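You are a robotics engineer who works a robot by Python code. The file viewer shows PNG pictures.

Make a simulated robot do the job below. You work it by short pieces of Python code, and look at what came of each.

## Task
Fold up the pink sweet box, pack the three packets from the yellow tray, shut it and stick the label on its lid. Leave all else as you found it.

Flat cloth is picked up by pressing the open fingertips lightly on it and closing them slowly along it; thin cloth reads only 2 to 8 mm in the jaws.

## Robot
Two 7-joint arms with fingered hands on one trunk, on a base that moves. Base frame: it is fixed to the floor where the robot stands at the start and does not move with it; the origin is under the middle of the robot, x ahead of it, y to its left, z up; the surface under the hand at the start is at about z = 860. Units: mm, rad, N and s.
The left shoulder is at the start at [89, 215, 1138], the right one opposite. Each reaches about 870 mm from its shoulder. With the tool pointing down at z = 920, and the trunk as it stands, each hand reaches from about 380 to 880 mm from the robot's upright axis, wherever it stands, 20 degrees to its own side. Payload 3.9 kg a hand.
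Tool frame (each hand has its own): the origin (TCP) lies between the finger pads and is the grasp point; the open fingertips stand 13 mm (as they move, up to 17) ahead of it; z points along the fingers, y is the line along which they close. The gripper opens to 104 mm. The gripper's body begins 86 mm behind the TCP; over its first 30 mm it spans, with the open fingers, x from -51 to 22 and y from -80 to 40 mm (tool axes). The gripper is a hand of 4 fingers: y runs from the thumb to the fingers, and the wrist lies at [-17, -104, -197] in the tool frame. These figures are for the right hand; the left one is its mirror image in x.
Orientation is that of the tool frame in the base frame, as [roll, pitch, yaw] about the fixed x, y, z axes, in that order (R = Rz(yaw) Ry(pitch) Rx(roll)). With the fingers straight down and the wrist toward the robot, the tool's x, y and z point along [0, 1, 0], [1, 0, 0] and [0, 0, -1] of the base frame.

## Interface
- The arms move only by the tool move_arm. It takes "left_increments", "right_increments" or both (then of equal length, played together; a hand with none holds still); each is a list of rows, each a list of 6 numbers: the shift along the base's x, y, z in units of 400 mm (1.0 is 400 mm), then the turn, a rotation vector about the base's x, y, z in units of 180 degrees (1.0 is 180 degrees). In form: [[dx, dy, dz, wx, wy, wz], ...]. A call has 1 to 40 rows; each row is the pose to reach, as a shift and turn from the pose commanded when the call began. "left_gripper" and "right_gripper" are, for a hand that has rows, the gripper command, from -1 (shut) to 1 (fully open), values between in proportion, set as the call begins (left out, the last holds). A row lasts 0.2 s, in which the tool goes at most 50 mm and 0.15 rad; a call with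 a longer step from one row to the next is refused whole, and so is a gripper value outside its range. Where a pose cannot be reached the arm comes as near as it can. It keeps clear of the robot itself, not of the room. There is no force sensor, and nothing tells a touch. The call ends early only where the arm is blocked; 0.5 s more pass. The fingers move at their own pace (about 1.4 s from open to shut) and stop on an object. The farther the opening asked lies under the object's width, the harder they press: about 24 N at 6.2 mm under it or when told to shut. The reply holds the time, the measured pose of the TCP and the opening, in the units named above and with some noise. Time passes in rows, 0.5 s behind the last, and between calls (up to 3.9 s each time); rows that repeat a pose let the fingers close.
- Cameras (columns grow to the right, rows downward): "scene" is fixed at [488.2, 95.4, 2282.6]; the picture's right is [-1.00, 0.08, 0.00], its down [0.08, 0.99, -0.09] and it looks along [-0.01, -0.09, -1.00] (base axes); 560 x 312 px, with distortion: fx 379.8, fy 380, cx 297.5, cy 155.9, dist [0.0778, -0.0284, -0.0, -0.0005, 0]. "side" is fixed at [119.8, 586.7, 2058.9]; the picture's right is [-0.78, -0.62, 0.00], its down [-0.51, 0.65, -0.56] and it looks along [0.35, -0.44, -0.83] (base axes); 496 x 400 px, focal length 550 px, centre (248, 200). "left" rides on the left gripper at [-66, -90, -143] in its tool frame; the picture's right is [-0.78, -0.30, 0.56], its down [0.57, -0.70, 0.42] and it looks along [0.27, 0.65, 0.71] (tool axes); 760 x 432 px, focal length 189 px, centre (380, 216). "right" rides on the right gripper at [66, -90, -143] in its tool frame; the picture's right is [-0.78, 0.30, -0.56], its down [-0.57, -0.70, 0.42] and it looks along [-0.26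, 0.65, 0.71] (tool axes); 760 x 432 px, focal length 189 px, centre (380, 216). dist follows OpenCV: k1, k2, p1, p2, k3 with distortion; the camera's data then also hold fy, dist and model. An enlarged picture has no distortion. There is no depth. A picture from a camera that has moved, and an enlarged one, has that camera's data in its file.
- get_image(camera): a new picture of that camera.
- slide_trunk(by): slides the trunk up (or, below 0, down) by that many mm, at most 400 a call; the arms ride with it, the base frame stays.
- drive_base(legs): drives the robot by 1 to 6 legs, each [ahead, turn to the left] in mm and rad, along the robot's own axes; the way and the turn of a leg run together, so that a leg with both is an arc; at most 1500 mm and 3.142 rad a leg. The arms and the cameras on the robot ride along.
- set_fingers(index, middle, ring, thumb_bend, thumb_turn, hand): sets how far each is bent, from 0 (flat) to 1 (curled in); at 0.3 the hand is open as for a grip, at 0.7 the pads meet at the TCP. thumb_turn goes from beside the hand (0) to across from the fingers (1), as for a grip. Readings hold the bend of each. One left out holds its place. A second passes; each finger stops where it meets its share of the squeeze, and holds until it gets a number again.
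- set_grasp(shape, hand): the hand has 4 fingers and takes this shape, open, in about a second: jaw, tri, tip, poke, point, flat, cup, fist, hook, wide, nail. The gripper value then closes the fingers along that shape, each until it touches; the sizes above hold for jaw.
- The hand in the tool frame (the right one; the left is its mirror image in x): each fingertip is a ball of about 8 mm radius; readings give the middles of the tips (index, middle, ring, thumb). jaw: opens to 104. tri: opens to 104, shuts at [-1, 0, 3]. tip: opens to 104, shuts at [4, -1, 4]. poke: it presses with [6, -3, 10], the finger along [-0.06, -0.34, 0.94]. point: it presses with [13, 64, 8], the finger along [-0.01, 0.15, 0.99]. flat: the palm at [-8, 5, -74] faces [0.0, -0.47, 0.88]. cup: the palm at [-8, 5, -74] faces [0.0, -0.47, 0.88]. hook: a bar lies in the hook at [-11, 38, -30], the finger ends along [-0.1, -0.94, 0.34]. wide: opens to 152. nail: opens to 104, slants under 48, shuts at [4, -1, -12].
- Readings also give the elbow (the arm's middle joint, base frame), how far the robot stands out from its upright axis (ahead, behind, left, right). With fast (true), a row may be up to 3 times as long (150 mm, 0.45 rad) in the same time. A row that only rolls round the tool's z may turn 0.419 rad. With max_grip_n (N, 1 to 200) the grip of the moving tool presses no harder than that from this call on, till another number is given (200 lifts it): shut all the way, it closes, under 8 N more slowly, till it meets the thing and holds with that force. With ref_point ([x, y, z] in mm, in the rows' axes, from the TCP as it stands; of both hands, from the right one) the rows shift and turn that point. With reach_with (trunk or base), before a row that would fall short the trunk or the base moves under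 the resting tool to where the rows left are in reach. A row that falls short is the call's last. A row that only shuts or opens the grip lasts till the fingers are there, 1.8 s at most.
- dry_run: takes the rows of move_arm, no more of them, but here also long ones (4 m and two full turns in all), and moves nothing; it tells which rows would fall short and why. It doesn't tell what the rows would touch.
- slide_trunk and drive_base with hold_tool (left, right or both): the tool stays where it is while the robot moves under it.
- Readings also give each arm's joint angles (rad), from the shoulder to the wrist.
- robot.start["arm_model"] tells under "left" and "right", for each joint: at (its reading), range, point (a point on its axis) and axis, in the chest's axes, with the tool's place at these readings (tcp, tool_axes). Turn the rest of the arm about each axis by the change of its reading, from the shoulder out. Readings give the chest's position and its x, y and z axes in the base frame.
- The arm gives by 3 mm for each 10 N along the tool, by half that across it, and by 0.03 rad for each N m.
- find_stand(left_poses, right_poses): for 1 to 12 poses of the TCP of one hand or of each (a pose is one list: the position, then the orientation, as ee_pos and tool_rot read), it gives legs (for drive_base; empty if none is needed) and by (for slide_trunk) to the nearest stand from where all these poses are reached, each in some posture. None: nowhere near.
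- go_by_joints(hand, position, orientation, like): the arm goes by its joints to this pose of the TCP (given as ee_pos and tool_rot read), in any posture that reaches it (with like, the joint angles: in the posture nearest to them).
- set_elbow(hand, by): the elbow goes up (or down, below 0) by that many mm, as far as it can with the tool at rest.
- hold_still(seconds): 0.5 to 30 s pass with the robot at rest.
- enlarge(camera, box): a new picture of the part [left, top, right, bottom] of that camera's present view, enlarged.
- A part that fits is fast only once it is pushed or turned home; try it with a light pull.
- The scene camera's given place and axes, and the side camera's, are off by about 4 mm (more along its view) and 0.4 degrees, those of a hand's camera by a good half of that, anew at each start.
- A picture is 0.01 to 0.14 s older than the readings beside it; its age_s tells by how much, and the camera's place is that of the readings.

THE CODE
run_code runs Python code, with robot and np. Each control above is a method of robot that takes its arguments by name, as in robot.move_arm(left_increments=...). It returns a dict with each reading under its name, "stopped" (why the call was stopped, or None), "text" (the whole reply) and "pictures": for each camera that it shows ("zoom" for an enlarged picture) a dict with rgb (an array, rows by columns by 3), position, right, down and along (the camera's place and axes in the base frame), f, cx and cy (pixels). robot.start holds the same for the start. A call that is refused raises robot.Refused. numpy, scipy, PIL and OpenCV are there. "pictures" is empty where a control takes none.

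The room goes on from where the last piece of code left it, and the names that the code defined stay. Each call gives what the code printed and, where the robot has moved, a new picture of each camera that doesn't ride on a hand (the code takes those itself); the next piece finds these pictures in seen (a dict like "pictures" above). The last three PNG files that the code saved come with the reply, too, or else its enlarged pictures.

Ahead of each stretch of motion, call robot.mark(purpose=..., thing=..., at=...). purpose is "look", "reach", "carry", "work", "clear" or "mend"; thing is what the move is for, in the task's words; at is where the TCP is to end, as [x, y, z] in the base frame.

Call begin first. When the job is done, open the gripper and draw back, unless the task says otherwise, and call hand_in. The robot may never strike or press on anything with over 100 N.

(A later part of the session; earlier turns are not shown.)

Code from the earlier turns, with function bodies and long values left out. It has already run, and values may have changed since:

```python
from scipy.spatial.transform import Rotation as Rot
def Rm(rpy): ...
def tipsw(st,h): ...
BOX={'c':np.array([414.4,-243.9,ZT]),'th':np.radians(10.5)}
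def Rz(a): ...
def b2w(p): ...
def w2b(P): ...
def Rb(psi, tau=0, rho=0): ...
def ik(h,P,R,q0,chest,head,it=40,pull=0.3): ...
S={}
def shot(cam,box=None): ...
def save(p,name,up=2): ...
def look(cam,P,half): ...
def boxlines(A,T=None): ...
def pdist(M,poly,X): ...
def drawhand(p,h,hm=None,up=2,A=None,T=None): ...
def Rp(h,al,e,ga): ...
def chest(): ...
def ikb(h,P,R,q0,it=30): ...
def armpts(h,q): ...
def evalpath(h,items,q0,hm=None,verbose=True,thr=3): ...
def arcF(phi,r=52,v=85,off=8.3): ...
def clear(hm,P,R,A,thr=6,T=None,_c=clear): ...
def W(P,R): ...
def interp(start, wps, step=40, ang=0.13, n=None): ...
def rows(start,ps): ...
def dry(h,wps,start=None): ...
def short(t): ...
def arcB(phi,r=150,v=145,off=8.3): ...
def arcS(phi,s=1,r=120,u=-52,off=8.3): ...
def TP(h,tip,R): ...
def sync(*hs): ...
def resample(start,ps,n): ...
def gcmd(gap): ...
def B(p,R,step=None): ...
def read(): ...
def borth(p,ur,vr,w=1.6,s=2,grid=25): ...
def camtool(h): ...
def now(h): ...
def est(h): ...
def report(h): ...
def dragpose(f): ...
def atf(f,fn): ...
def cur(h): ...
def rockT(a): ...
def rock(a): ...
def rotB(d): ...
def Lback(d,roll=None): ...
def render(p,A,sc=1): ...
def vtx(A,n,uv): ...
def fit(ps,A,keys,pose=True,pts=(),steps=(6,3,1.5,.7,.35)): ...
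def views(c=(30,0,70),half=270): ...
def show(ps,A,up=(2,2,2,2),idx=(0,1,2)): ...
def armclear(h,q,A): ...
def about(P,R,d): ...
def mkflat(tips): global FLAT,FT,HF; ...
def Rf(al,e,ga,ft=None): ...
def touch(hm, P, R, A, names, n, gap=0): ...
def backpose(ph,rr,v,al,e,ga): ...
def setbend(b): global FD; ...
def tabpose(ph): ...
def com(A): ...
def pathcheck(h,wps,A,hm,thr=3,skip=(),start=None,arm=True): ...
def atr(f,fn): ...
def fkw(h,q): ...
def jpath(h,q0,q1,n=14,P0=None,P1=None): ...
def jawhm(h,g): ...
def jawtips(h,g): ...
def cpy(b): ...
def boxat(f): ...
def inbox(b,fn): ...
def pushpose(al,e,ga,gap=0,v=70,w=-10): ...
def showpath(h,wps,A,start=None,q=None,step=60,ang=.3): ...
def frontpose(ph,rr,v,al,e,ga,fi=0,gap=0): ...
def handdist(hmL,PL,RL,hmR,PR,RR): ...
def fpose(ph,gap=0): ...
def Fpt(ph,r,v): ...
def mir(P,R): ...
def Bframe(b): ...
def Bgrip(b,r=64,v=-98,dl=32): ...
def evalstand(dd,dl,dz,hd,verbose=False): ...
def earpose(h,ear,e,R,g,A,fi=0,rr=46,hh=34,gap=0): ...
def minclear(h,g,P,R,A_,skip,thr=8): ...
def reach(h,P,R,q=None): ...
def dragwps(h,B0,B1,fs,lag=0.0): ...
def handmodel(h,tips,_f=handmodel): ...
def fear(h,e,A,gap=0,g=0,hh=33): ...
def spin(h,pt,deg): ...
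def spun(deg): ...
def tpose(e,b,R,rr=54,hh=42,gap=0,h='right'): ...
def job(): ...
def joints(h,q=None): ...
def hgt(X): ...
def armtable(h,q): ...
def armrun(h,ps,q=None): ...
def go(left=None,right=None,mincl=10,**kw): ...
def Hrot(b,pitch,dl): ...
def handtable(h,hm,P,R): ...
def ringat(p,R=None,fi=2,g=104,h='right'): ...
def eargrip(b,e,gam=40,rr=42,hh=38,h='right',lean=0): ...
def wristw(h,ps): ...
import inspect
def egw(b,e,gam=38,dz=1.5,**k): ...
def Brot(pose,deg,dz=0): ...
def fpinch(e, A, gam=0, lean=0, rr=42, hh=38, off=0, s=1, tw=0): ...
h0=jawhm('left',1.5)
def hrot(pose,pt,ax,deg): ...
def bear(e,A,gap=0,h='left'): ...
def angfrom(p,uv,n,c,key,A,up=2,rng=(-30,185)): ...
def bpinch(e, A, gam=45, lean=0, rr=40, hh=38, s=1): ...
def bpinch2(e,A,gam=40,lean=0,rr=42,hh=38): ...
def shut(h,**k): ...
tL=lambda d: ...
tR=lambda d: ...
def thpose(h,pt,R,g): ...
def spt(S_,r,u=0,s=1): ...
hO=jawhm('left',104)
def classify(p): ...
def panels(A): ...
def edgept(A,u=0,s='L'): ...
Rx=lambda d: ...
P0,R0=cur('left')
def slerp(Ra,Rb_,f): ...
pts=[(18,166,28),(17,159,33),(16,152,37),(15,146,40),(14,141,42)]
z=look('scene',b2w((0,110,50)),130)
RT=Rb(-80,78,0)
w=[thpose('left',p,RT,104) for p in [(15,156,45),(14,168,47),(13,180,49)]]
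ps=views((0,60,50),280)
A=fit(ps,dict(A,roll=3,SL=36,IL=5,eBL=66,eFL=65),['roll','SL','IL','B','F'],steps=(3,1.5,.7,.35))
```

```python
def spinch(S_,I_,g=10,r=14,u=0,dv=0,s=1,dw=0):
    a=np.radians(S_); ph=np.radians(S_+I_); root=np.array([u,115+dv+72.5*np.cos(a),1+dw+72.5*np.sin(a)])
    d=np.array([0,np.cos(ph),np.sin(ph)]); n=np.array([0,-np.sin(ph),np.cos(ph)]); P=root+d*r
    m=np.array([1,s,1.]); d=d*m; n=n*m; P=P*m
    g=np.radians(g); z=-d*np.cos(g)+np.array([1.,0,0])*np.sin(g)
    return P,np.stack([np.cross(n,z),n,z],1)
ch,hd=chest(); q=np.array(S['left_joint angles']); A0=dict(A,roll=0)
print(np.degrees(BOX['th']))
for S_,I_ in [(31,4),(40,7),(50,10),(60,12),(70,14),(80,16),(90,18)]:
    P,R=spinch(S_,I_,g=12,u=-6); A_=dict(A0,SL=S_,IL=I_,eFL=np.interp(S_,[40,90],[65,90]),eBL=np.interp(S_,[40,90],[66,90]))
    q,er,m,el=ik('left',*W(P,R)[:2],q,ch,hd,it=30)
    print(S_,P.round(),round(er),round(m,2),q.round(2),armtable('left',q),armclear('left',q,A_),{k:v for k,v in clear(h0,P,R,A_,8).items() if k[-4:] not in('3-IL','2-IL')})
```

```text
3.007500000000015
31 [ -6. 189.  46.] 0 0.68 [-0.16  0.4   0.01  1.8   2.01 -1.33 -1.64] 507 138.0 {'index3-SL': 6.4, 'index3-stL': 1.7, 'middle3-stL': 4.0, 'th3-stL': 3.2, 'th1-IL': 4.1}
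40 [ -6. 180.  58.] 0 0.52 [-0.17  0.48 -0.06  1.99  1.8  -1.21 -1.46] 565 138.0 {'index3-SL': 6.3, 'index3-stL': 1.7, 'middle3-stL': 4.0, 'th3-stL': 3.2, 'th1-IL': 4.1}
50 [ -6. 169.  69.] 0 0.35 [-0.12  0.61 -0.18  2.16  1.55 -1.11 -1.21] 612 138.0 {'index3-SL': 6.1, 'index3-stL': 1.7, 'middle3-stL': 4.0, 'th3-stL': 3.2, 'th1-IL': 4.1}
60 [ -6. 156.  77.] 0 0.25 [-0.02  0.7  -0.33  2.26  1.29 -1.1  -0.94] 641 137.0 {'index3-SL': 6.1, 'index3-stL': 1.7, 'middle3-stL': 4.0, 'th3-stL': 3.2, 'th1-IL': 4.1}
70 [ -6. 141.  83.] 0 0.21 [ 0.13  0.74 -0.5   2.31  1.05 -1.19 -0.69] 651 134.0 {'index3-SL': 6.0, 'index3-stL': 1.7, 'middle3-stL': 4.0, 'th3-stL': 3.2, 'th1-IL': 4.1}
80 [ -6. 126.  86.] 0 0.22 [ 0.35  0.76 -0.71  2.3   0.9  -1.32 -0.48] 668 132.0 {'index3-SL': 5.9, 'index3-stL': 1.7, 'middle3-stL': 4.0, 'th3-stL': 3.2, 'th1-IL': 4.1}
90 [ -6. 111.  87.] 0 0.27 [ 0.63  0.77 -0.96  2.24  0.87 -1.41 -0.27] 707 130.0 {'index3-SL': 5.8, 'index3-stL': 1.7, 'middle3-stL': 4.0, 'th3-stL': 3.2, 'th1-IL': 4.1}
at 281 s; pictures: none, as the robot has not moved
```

```python
Pp,Rp_=spinch(31,4,g=12,r=18,u=-2); Pp=Pp+[1.5,-1.5,-0.5]
P0,R0=cur('left'); print(P0,Pp)
robot.mark(purpose='reach',thing='left side wall of the pink sweet box',at=b2w(Pp).tolist())
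fs=np.linspace(0,1,9)[1:]
w=[B(P0+(Pp-P0)*np.array([f,min(1,f*1.5),f]),slerp(R0,Rp_,f)) for f in fs]
go(left=w,lg=0)
shut('left')
ps=views((0,60,50),280)
A=fit(ps,dict(A,roll=2,SL=29,IL=4),['roll','SL','IL','B','F'],steps=(3,1.5,.7,.35))
print(clear(h0,w2b(est('left')),cur('left')[1],A,12)); report('left')
show(ps,A,up=(2,2,2,2),idx=(0,2,3))
```

```text
[ 17.72 162.13 107.7 ] [ -0.5  190.39  48.16]
left arm over table 485 margin 0.55
t 283.0 rows 8
left tcp [ -2.4 191.9  48.8] err [-1.9  1.5  0.6] [-0.6 -0.2 -0.2] gap 64.1 tips [[-10.8, 173.5, 65.0], [9.4, 173.1, 73.0], [28.6, 181.5, 74.8], [-1.5, 219.0, 4.2]] q [-0.12  0.55 -0.08  1.76  2.16 -1.24 -1.7 ]
left tcp [ -1.3 191.3  48.9] err [-0.8  0.9  0.7] [-0.6 -0.2 -0.2] gap 51.8 tips [[-9.2, 179.6, 55.6], [10.2, 179.1, 63.6], [29.3, 186.8, 66.8], [-0.4, 218.4, 4.3]] q [-0.12  0.55 -0.08  1.76  2.16 -1.24 -1.7 ]
{'B': 74.7, 'lid': 0.0, 'wL': 17, 'wR': 0, 'tuck': 0, 'SL': 20.9, 'SR': 0, 'F': 66.8, 'eFL': 65, 'eFR': 58, 'eBR': 74, 'eBL': 66, 'IL': 0.5, 'roll': 0.0} shift [ 2.4 -2.2  0. ] dth -1.38 edge u -4.2
{'th3-stL': 6.1, 'th1-IL': -12.1, 'th2-IL': -5.6, 'th3-IL': -3.2}
left tcp [ -8.3 193.4  48.9] err [-0.8  1.   0.7] [-0.6 -0.3 -0.2] gap 51.8 tips [[-15.9, 181.5, 55.6], [3.5, 181.5, 63.6], [22.3, 189.6, 66.8], [-8.1, 220.5, 4.3]] q [-0.12  0.55 -0.08  1.76  2.16 -1.24 -1.7 ]
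at 286 s; pictures: scene, side, a.png, b.png, c.png
```

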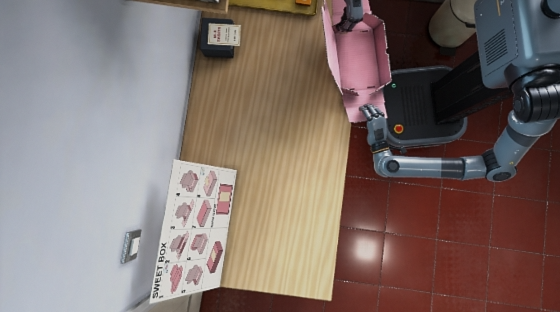

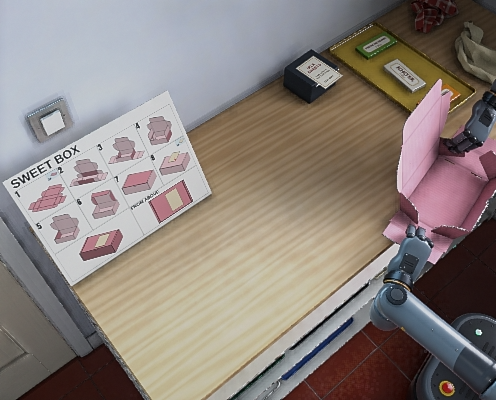

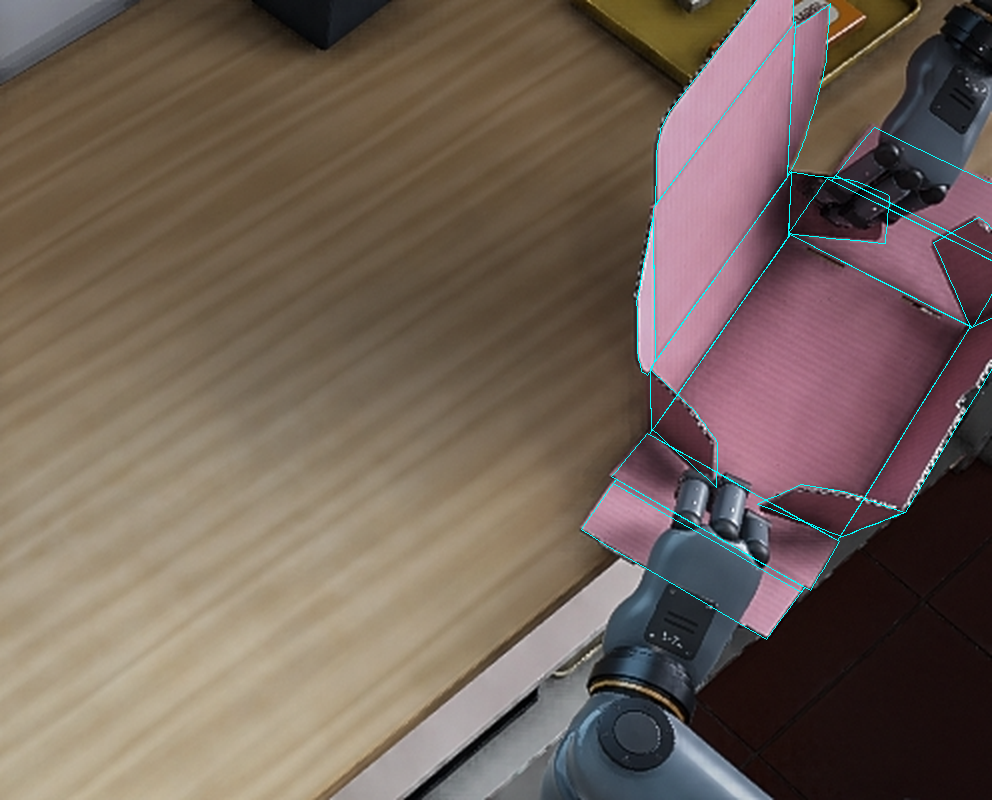

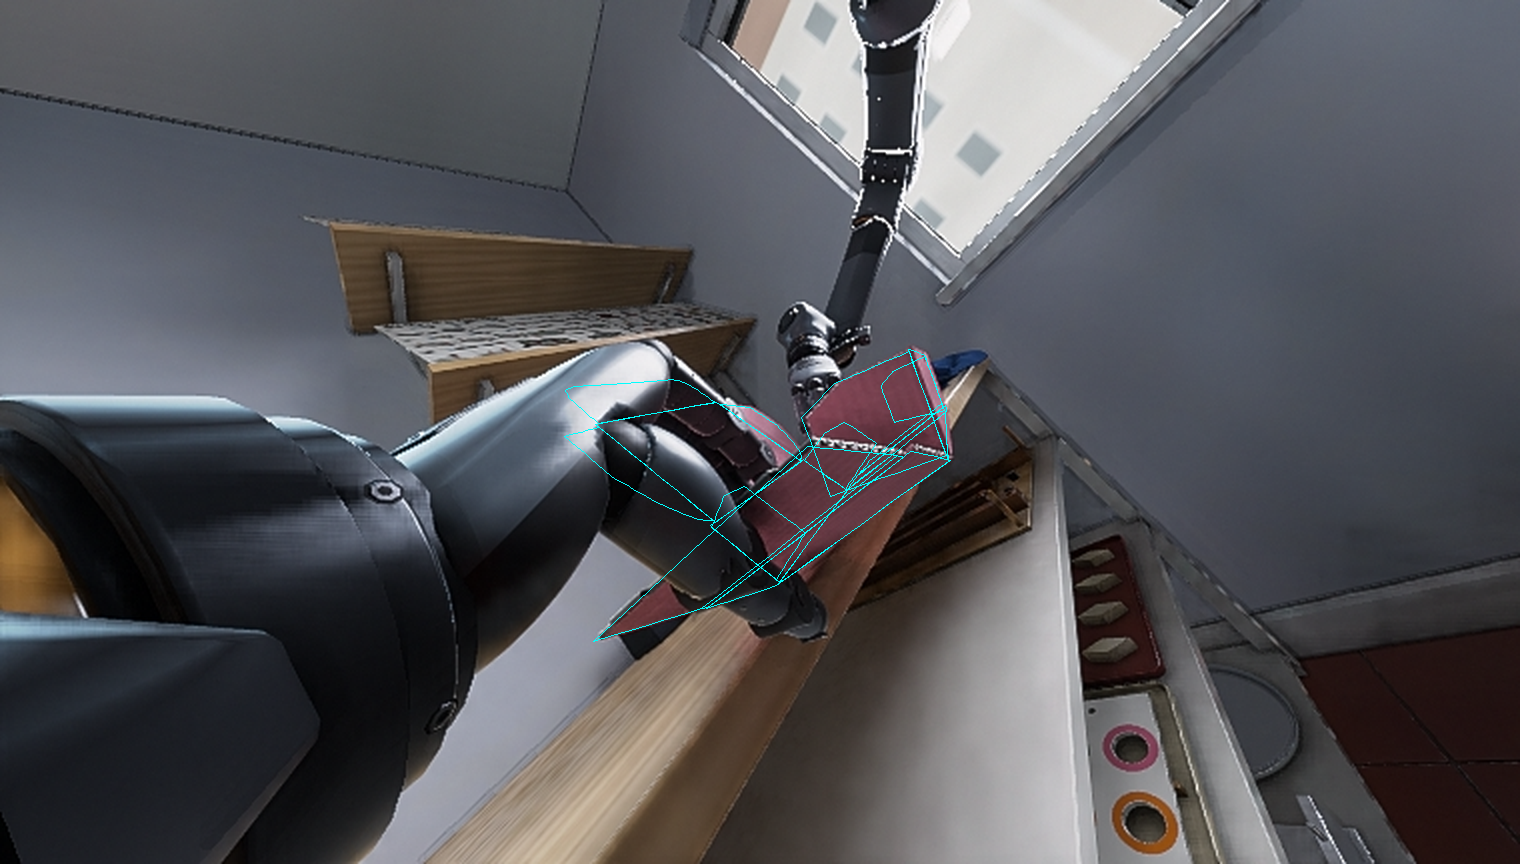

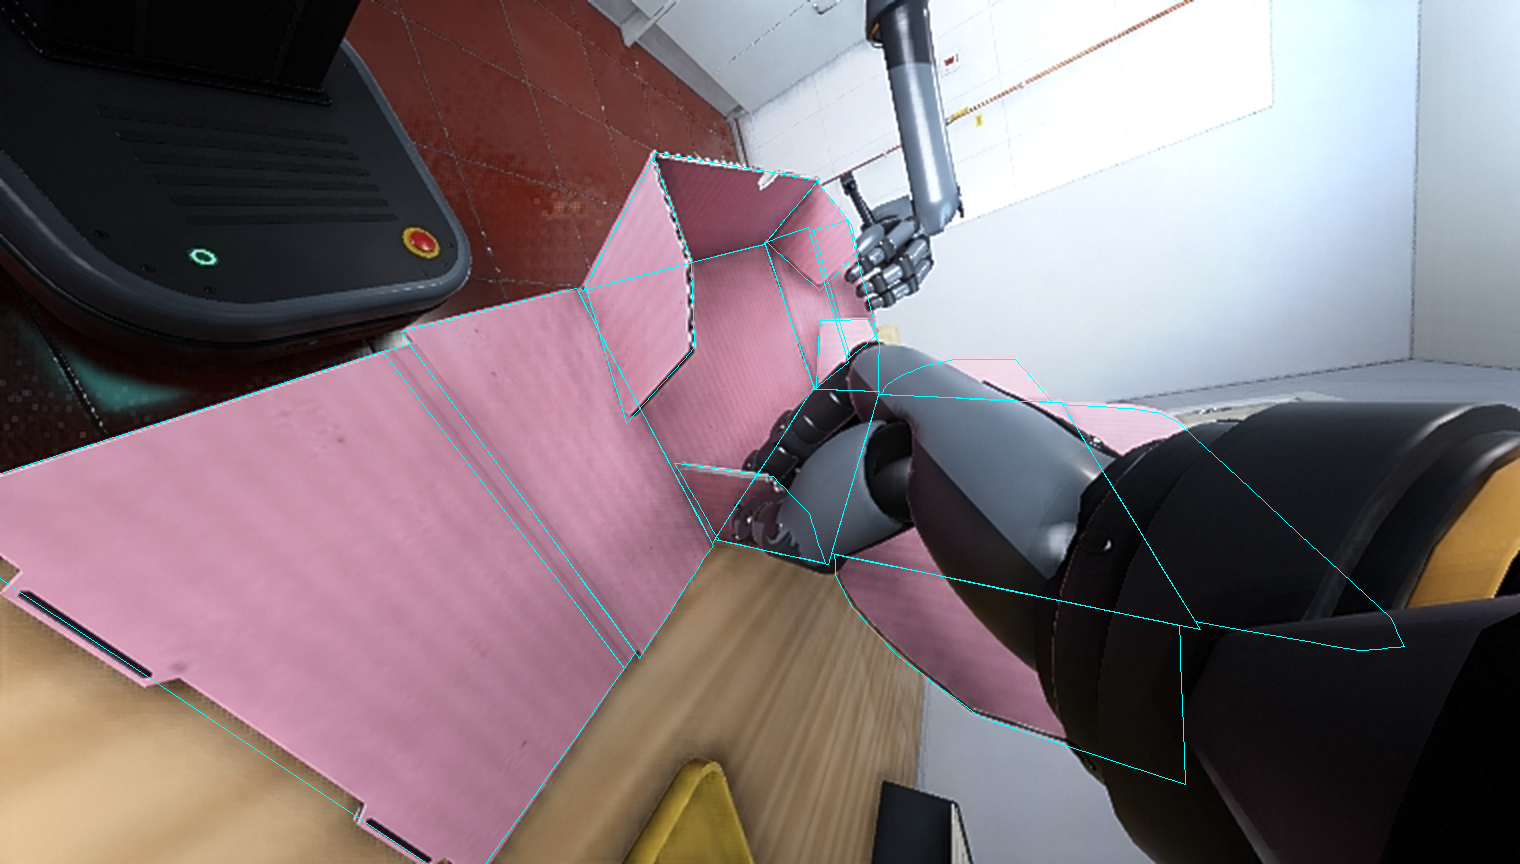

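```python
Pp,Rp_=spinch(20.5,4,g=12,r=19,u=-6); Pp=Pp+[1,-1,-1.5]; print(Pp)
P0,R0=cur('left')
go(left=[B(P0+(Pp-P0)*f,slerp(R0,Rp_,f)) for f in (.34,.67,1)])
shut('left')
ps=views((0,60,50),280)
A=fit(ps,dict(A,roll=0,SL=21,IL=4),['roll','SL','IL','B','F'],steps=(3,1.5,.7,.35))
print(clear(h0,w2b(est('left')),cur('left')[1],A,12)); report('left')
show(ps,A,up=(2,2,2,2),idx=(2,))
```

```text
[ -5.   199.2   32.77]
left arm over table 454 margin 0.51
t 286.8 rows 3
left tcp [ -6.6 200.7  33.5] err [-1.6  1.5  0.7] [-0.3 -0.1 -0.1] gap 0.0 tips [[-12.5, 195.9, 32.0], [4.7, 199.9, 33.4], [22.7, 205.5, 35.4], [-5.8, 204.1, 20.0]] q [-0.05  0.47 -0.06  1.51  2.3  -1.41 -1.83]
left tcp [ -6.6 200.6  33.8] err [-1.6  1.4  1. ] [-0.3 -0.1 -0.1] gap 0.0 tips [[-12.5, 195.8, 32.3], [3.5, 200.7, 34.0], [22.7, 205.4, 35.7], [-5.8, 204.0, 20.3]] q [-0.05  0.47 -0.06  1.51  2.3  -1.41 -1.83]
{'B': 74.7, 'lid': 0.0, 'wL': 17, 'wR': 0, 'tuck': 0, 'SL': 16.2, 'SR': 0, 'F': 66.8, 'eFL': 65, 'eFR': 58, 'eBR': 74, 'eBL': 66, 'IL': 5.0, 'roll': 0.0} shift [1.  0.6 0. ] dth -0.61 edge u -5.1
{'th3-SL': 11.2, 'index3-stL': 8.9, 'middle3-stL': 11.4, 'th3-stL': 4.4, 'index3-IL': 6.2, 'middle3-IL': 6.3, 'ring3-IL': 6.7, 'th1-IL': -4.6, 'th2-IL': -3.3, 'th3-IL': -5.3}
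left tcp [ -9.8 199.9  33.8] err [-1.6  1.4  1. ] [-0.3 -0.1 -0.1] gap 0.0 tips [[-15.6, 195.0, 32.3], [0.3, 200.1, 34.0], [19.6, 205.0, 35.7], [-9.0, 203.4, 20.3]] q [-0.05  0.47 -0.06  1.51  2.3  -1.41 -1.83]
at 287 s; pictures: scene, side, a.png
```

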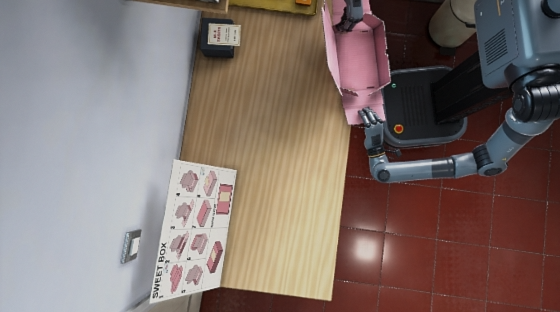

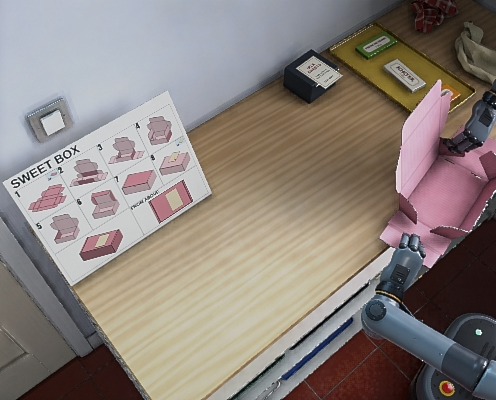

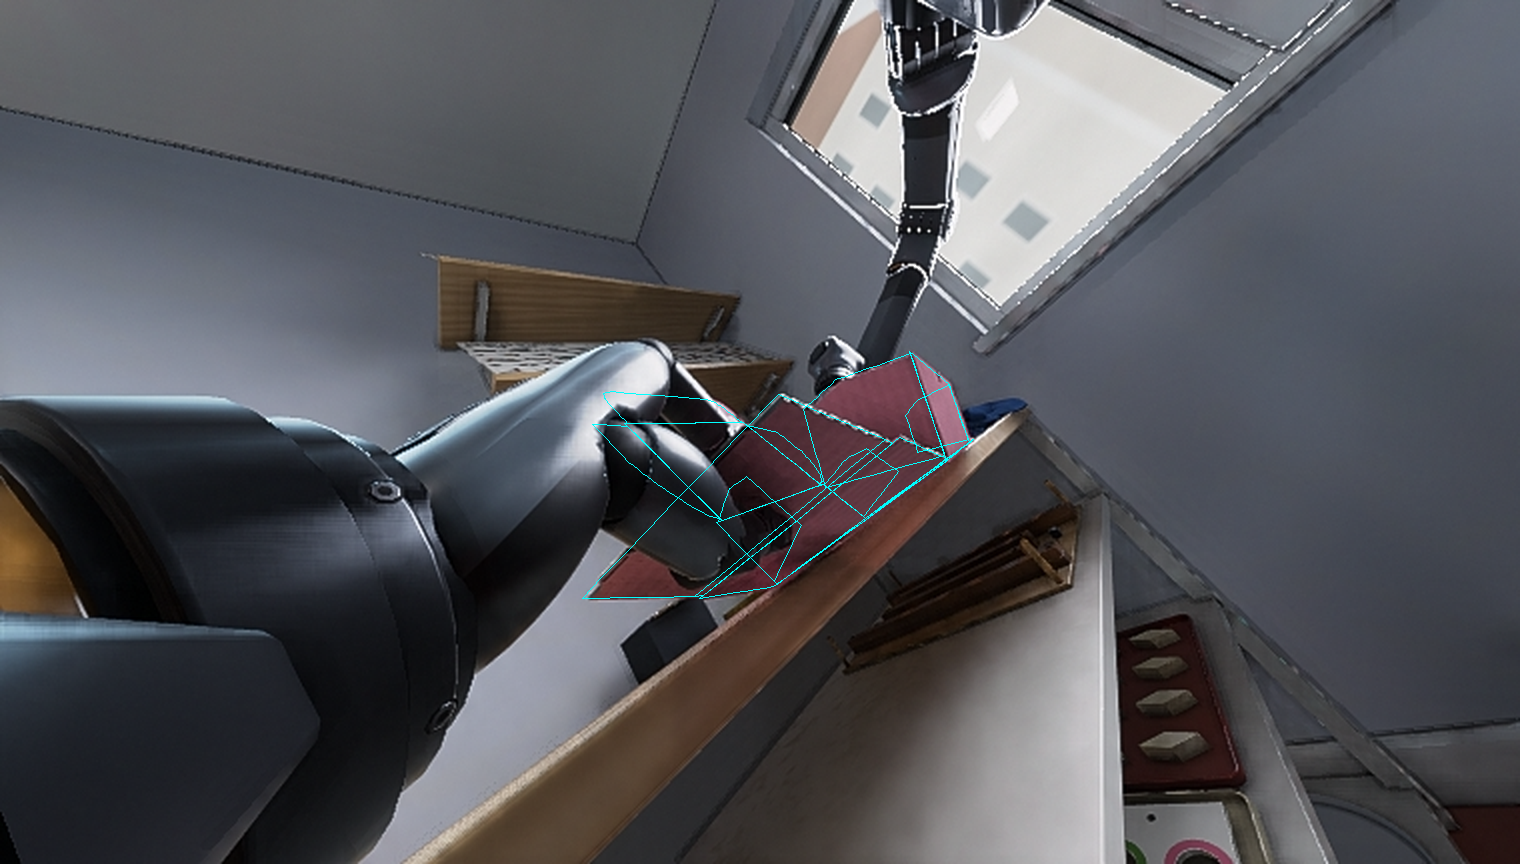

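```python
P0,R0=cur('left'); err=w2b(est('left'))-P0
pp0=np.array([-9,201.5,27.]); off=R0.T@(pp0-(P0+err)); print(off)
B0=cpy(BOX) if 'cpy' in globals() else dict(BOX); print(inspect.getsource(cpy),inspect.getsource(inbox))
def yawed(B0,deg,pv=(73.5,-112,0)):
    pv=np.array(pv,float); w_=B0['c']+Rz(B0['th'])@pv; th=B0['th']+np.radians(deg); return {'c':w_-Rz(th)@pv,'th':th}
def Spose(S_,I_,dv):
    p,_=spinch(S_,I_,r=18,u=-9,dv=dv); R=Rx(S_+I_-21)@R0; return p-R@off-err,R
print(Spose(16.2,5,0)[0],P0)
plan=[(21,6,-1.5,0),(26,7,-3,-0.5),(31,8,-4,-1),(36,9,-5,-1.8),(41,10,-6,-2.6),(46,11,-6.5,-3.4),(51,12,-7,-4.2),(56,13,-7,-5),(62,14,-7,-5.8)]
w=[inbox(yawed(B0,y),lambda:B(*Spose(S_,I_,dv))) for S_,I_,dv,y in plan]
robot.mark(purpose='work',thing='left side wall of the pink sweet box',at=b2w(Spose(90,18,-7)[0]).tolist())
go(left=w)
BOX.update(yawed(B0,-5.8))
ps=views((0,60,50),280)
A=fit(ps,dict(A,roll=0,SL=60,IL=15,eFL=76,eBL=76,eBR=70),['roll','SL','IL','B','F'],steps=(3,1.5,.7,.35))
report('left'); report('right')
show(ps,A,up=(2,2,2,2),idx=(0,2,3))
```

```text
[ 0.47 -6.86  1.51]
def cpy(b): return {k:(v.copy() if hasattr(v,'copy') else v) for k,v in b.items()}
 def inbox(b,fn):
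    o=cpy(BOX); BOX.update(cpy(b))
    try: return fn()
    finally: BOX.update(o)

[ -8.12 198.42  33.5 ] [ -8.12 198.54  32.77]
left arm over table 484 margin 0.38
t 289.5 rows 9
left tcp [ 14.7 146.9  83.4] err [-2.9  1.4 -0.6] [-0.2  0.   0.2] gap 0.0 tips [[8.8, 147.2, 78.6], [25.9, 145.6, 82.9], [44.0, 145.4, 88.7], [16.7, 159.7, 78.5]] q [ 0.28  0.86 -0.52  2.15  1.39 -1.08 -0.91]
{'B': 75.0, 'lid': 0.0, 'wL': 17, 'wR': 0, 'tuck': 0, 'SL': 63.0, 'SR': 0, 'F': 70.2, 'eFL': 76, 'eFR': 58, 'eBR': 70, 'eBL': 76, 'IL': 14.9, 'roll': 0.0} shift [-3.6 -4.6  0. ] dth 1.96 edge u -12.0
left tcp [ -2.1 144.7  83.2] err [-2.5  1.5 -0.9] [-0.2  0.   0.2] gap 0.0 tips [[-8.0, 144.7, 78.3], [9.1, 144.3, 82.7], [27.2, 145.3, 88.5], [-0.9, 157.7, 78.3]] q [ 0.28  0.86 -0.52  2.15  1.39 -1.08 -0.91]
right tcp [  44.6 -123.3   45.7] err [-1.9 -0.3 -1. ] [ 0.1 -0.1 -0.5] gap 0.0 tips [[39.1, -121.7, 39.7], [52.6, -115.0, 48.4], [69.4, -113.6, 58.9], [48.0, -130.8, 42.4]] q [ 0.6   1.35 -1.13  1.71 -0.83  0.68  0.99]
at 290 s; pictures: scene, side, a.png, b.png, c.png
```

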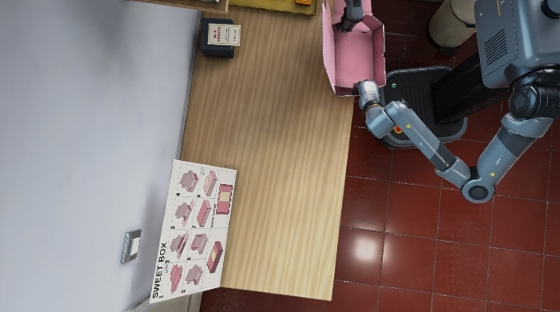

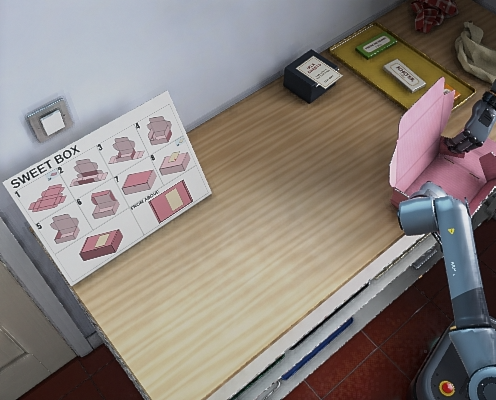

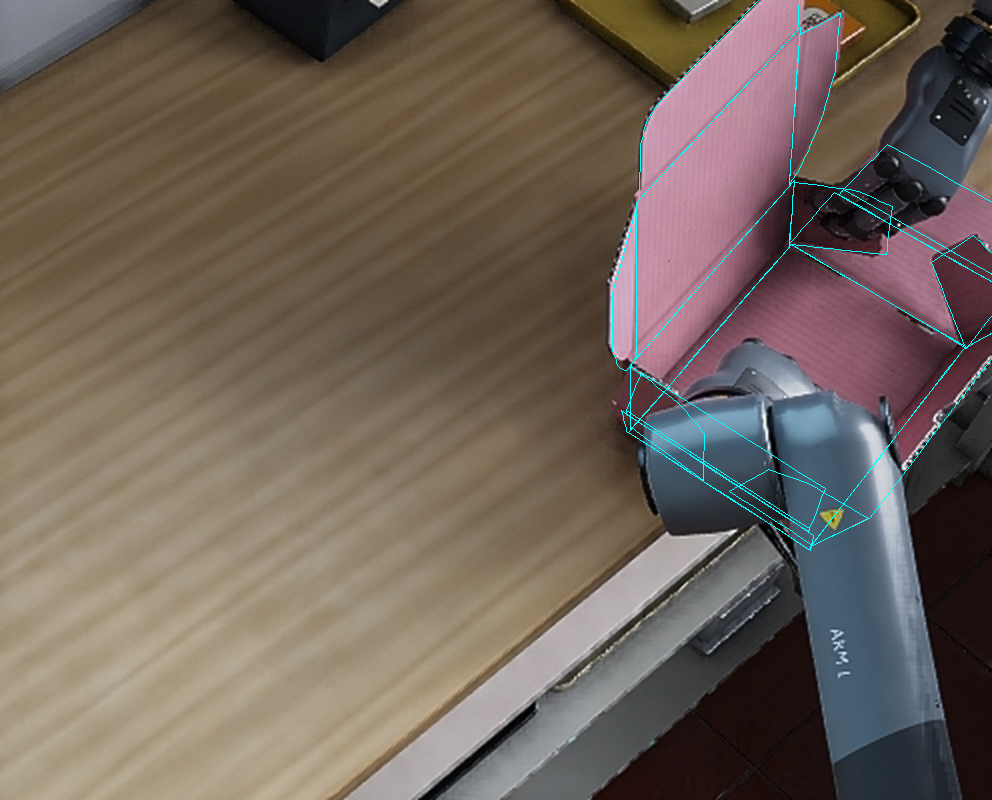

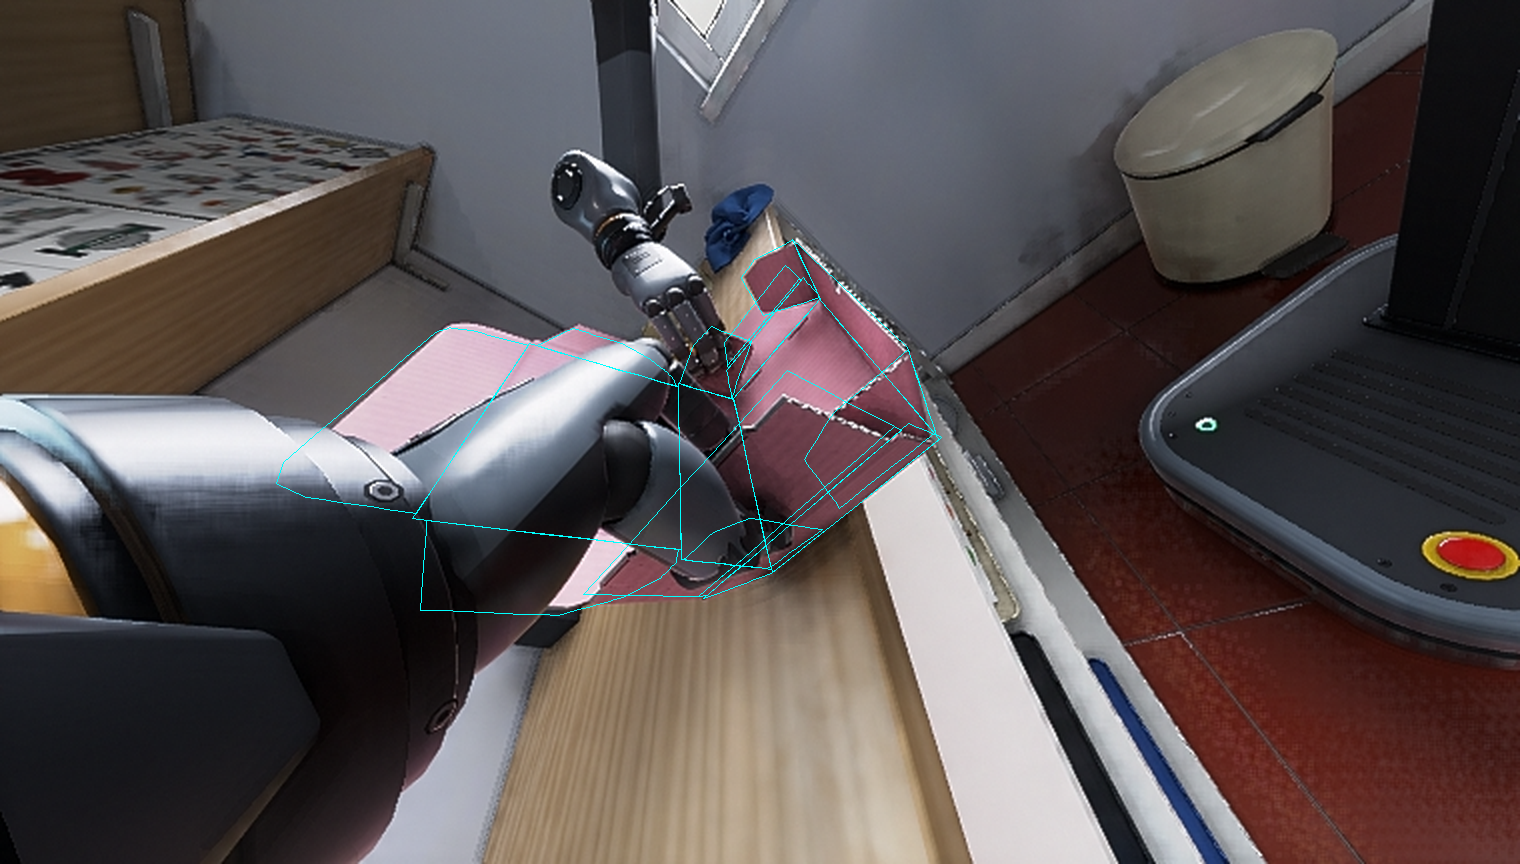

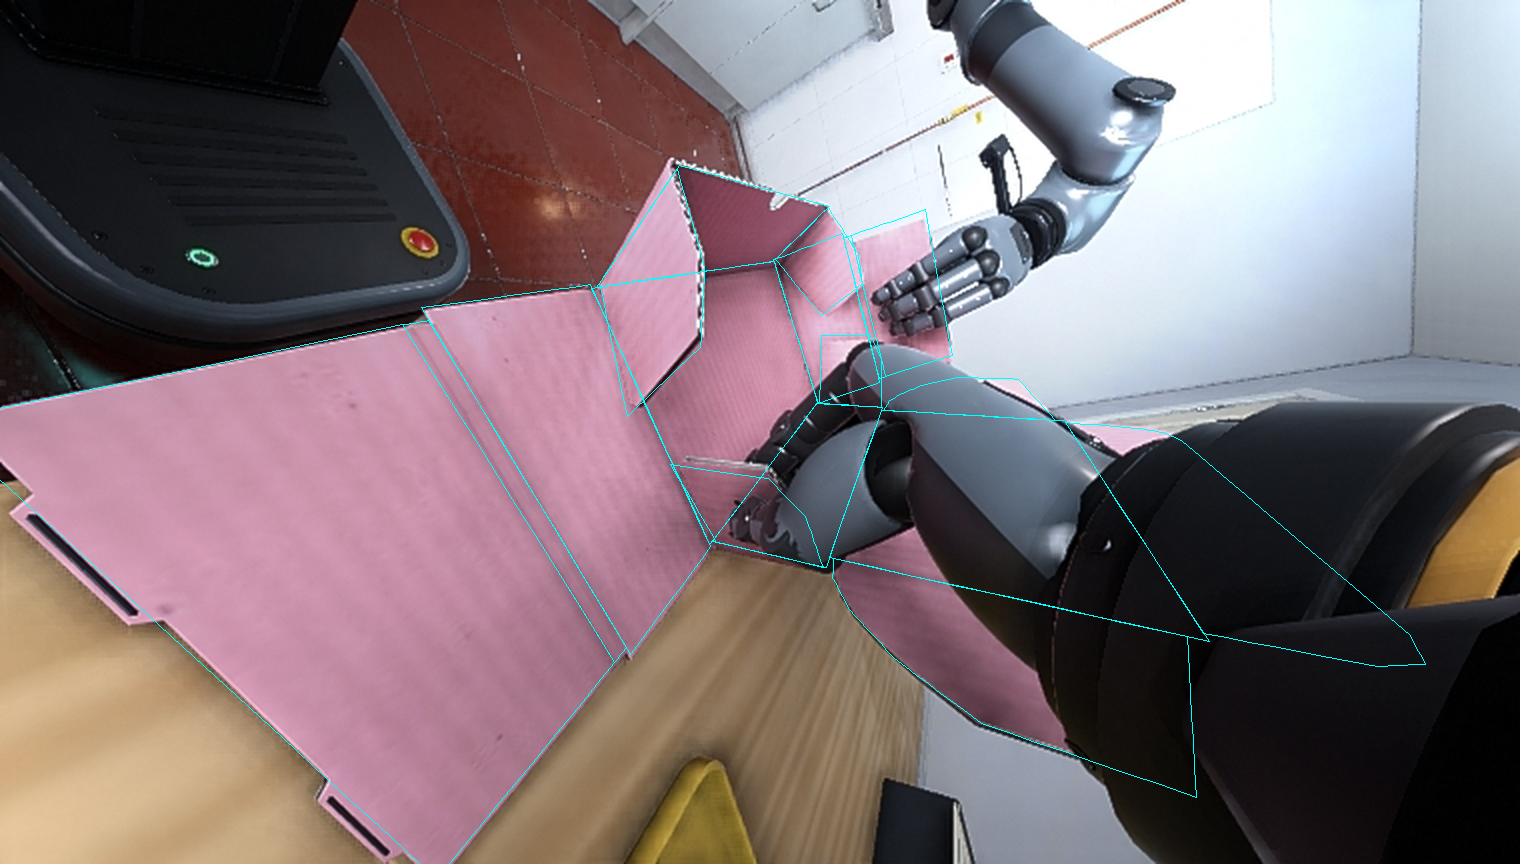

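```python
plan=[(67,15,-7,-6.2),(72,16.5,-7,-6.6),(77,18,-7,-7),(82,20,-7,-7),(87,22,-7,-7),(91,25,-7,-7)]
w=[inbox(yawed(B0,y),lambda:B(*Spose(S_,I_,dv))) for S_,I_,dv,y in plan]
go(left=w,ang=0.145)
ps=views((0,60,50),280)
A=fit(ps,dict(A,roll=0,SL=89,IL=24,eFL=89,eBL=89,eBR=70),['roll','SL','IL','B','F'],steps=(3,1.5,.7,.35))
report('left'); report('right')
show(ps,A,up=(2,2,2,2),idx=(0,2,3))
```

```text
left arm over table 239 margin 0.34
t 291.4 rows 6
left tcp [ 0.5 99.3 87.3] err [-2.6  2.3  0.9] [0.  0.  0.2] gap 0.0 tips [[-5.4, 102.4, 83.5], [11.6, 99.2, 87.8], [28.4, 95.9, 93.4], [1.0, 112.1, 93.3]] q [ 0.77  0.62 -1.03  2.07  0.87 -1.58 -0.42]
{'B': 75.4, 'lid': 0.0, 'wL': 17, 'wR': 0, 'tuck': 0, 'SL': 92.4, 'SR': 0, 'F': 67.3, 'eFL': 89, 'eFR': 58, 'eBR': 70, 'eBL': 89, 'IL': -1.5, 'roll': 0.0} shift [3.1 0.7 0. ] dth -1.24 edge u -15.0
left tcp [-5.2 98.4 87.2] err [-3.   2.   0.8] [0.  0.  0.2] gap 0.0 tips [[-11.1, 101.4, 83.4], [5.9, 98.5, 87.7], [22.8, 95.5, 93.2], [-4.9, 111.2, 93.1]] q [ 0.77  0.62 -1.03  2.07  0.87 -1.58 -0.42]
right tcp [  44.2 -123.4   45.3] err [-1.9 -0.7 -1.5] [ 0.1 -0.1 -0.5] gap 0.0 tips [[38.6, -121.9, 39.3], [52.0, -114.9, 48.0], [68.8, -113.2, 58.5], [48.0, -130.6, 42.5]] q [ 0.59  1.35 -1.13  1.71 -0.83  0.68  0.99]
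at 292 s; pictures: scene, side, a.png, b.png, c.png
```

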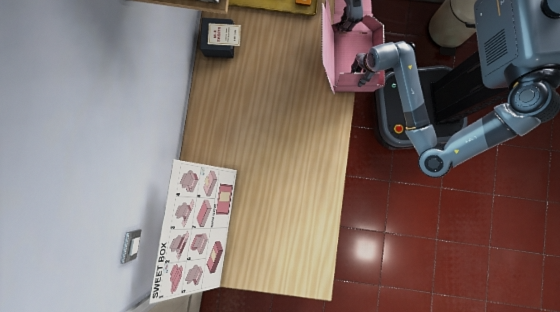

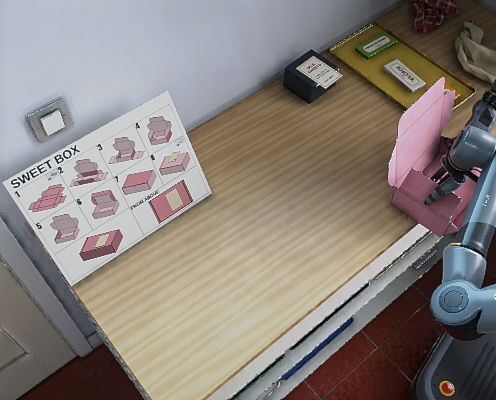

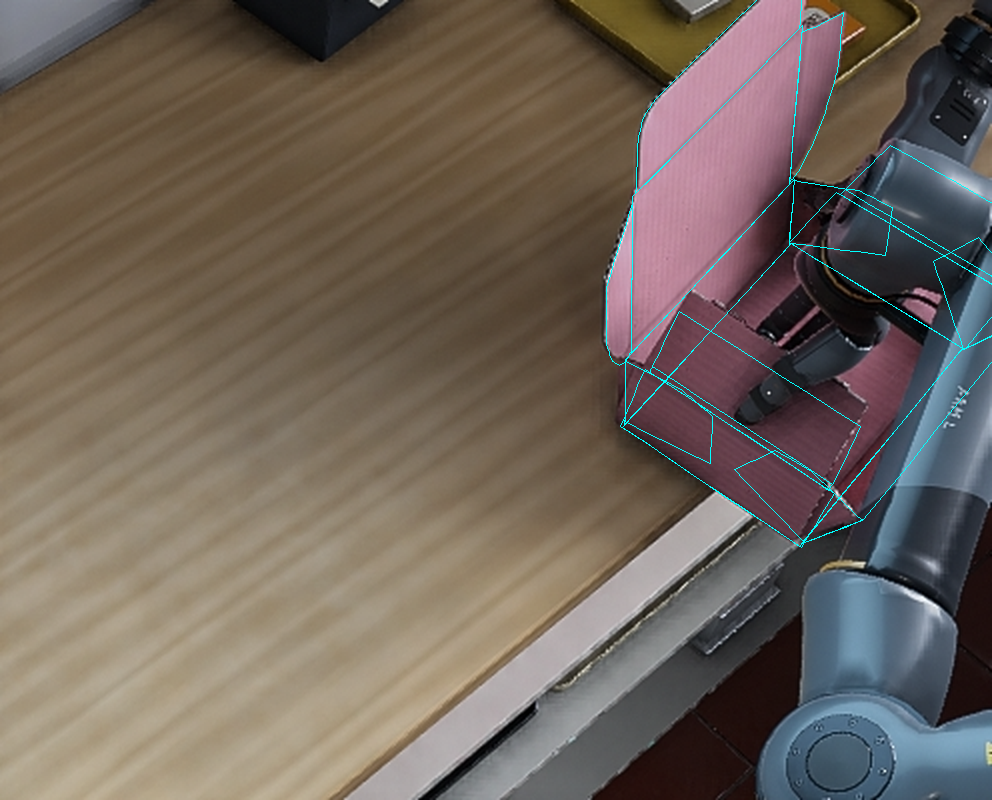

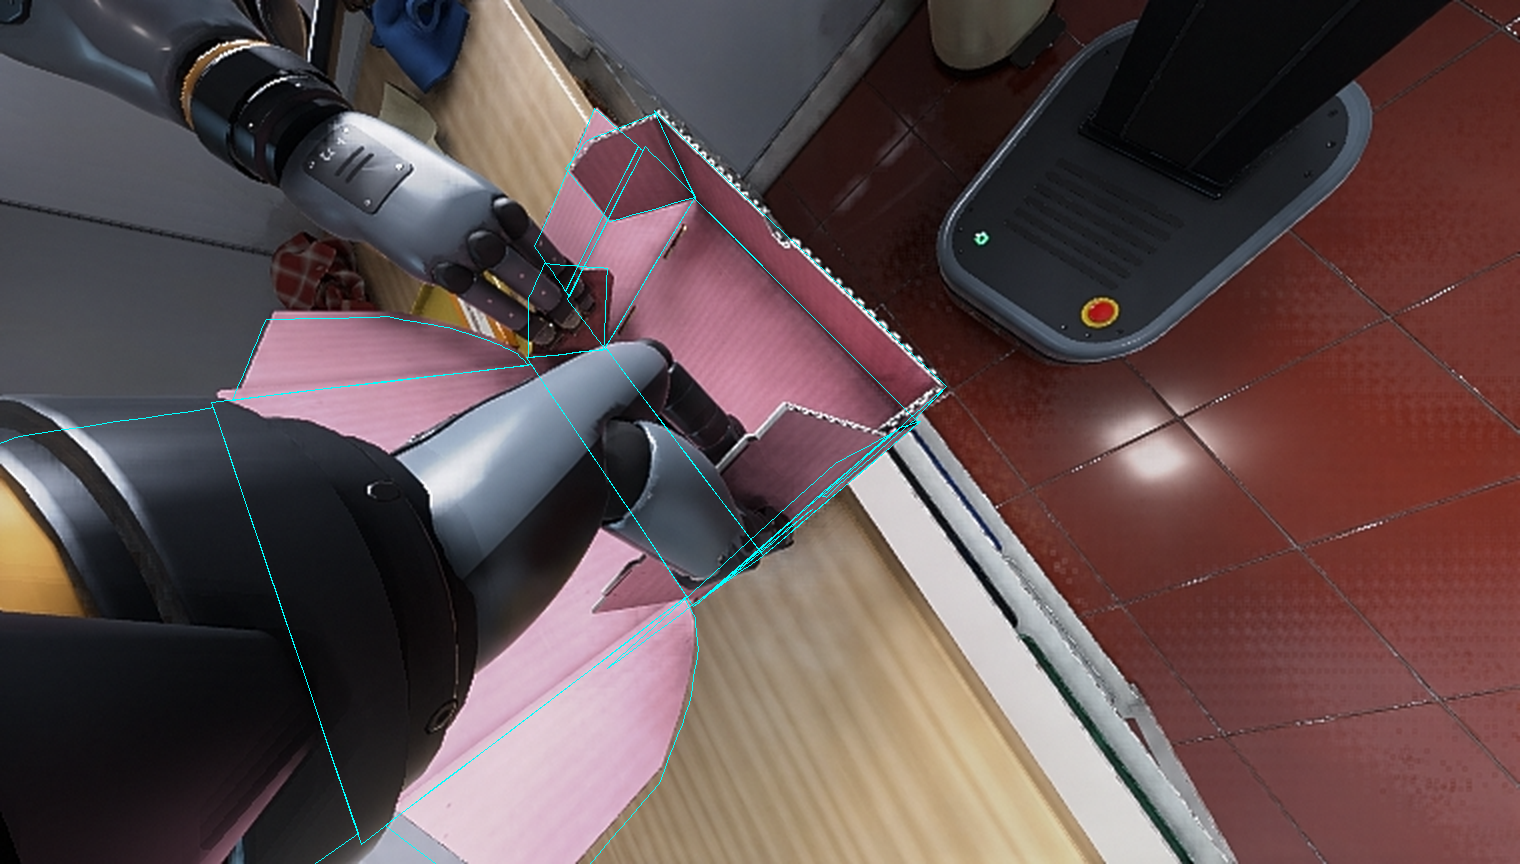

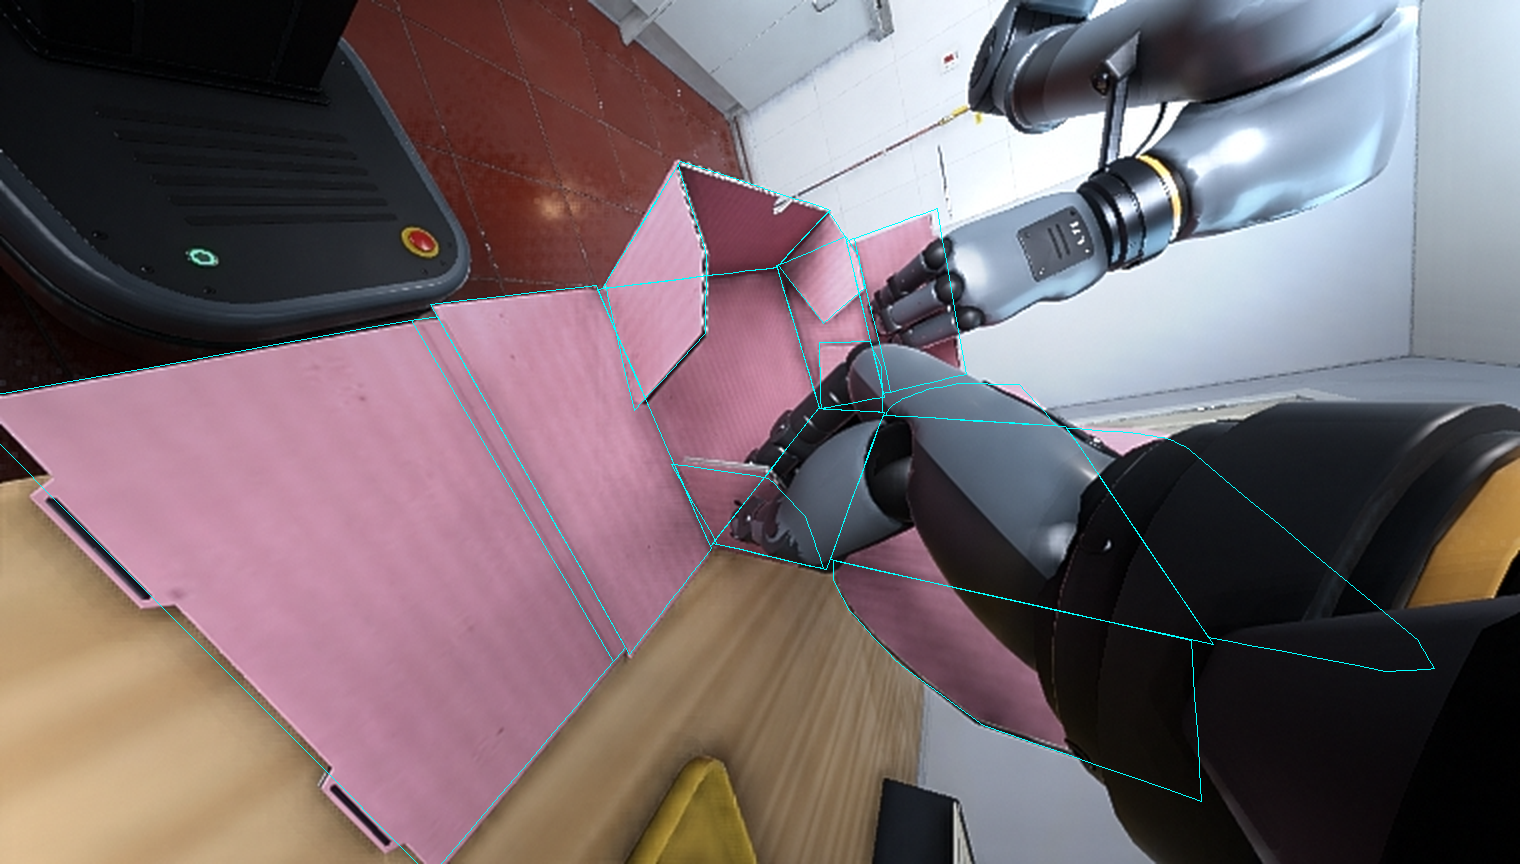

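```python
A.update(IL=24,SL=91)
P0,R0=cur('left'); err=w2b(est('left'))-P0; err=np.array([-2.5,1.7,0.5])
th_t=Rm(S['left_tool_rot']).T@(tipsw(S,'left')[3]-np.array(S['left_ee_pos'])); print(th_t, P0+err+R0@th_t)
def Rt(tau,g=12,s=1): return spinch(90-tau,0,g=g,s=s)[1]
print(np.round(Rot.from_matrix(R0@Rt(-29).T).as_rotvec(degrees=True),1))
G=56; h56=jawhm('left',G); tG=jawtips('left',G)[3]; print(jawtips('left',G))
sw=[]
taus=np.linspace(-29,92,16)[1:]
for k,t in enumerate(taus):
    f=min(1,(k+1)/3.5); tt=th_t+(tG-th_t)*f; R=slerp(R0,Rt(t),min(1,(k+1)/2)) if k==0 else Rt(t)
    if k==0: R=Rx(-8)@R0
    pt=np.array([np.interp(k,[0,8],[-5,-5]),np.interp(k,[0,6],[111,110]),np.interp(k,[0,7],[93.5,100])])
    sw.append((pt-R@tt-err,R))
sl=[(np.array(p)-Rt(t)@tG-err,Rt(t)) for p,t in [((-5,115,90),92),((-5,120,78),92),((-5,122.5,62),90),((-5,123,47),84)]]
q=np.array(S['left_joint angles'])
for k,(P,R) in enumerate(sw+sl):
    A_=dict(A,IL=25 if k<len(sw) else 14,SL=90); q,er,m,el=ik('left',*W(P,R)[:2],q,ch,hd,it=25)
    print(k,P.round(),round(er),round(m,2),armtable('left',q),clear(jawhm('left',min(G,16*(k+1))),P+err,R,A_,9))
```

```text
[ -0.3 -14.1   1.1] [ -4.38 110.91  92.89]
[ 0.5 -0.6 -2. ]
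[[ -9.89  35.91   4.72]
 [ 10.64  35.55   4.72]
 [ 32.71  35.91   1.45]
 [ -0.   -36.55   2.55]]
0 [-3. 90. 87.] 0 0.4 265 {'th3-stL': 6.0, 'th1-IL': -0.1, 'th2-IL': -1.0, 'th3-IL': -8.0}
1 [-3. 82. 90.] 0 0.38 261 {'th3-stL': 7.9, 'th1-IL': 6.8, 'th2-IL': 3.9, 'th3-IL': -6.4}
2 [-3. 76. 94.] 0 0.36 253 {'th2-IL': 7.2, 'th3-IL': -4.6}
3 [ -3.  72. 100.] 0 0.34 243 {'th3-IL': -3.6}
4 [ -3.  73. 106.] 0 0.34 228 {'th3-IL': -3.3}
5 [ -3.  75. 112.] 0 0.35 208 {'th3-IL': -3.1}
6 [ -3.  77. 118.] 0 0.39 668 {'th3-IL': -2.9}
7 [ -3.  80. 123.] 0 0.44 651 {'th3-IL': -2.5}
8 [ -3.  84. 127.] 0 0.5 632 {'th3-IL': -2.5}
9 [ -3.  88. 130.] 0 0.57 604 {'th3-IL': -2.5}
10 [ -3.  92. 132.] 0 0.65 576 {'th3-IL': -2.5}
11 [ -3.  97. 134.] 0 0.63 546 {'th3-IL': -2.5}
12 [ -3. 102. 136.] 0 0.54 518 {'th3-IL': -2.5}
13 [ -3. 107. 136.] 0 0.48 490 {'th3-IL': -2.5}
14 [ -3. 112. 136.] 0 0.42 464 {'th3-IL': -2.5}
15 [ -3. 117. 126.] 0 0.39 454 {'th3-stL': 3.6, 'th3-IL': -5.1}
16 [ -3. 122. 114.] 0 0.36 442 {'th3-SL': 0.3, 'th3-stL': -3.2, 'th3-IL': -3.2}
17 [ -3. 123.  98.] 0 0.35 432 {'th3-SL': -1.6, 'th3-stL': 1.9, 'th3-IL': 8.0}
18 [ -3. 120.  83.] 0 0.39 437 {'th3-eFL': 5.6, 'th3-SL': -1.1, 'index3-IL': -1.1, 'middle3-IL': 3.1}
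at 292 s; pictures: none, as the robot has not moved
```

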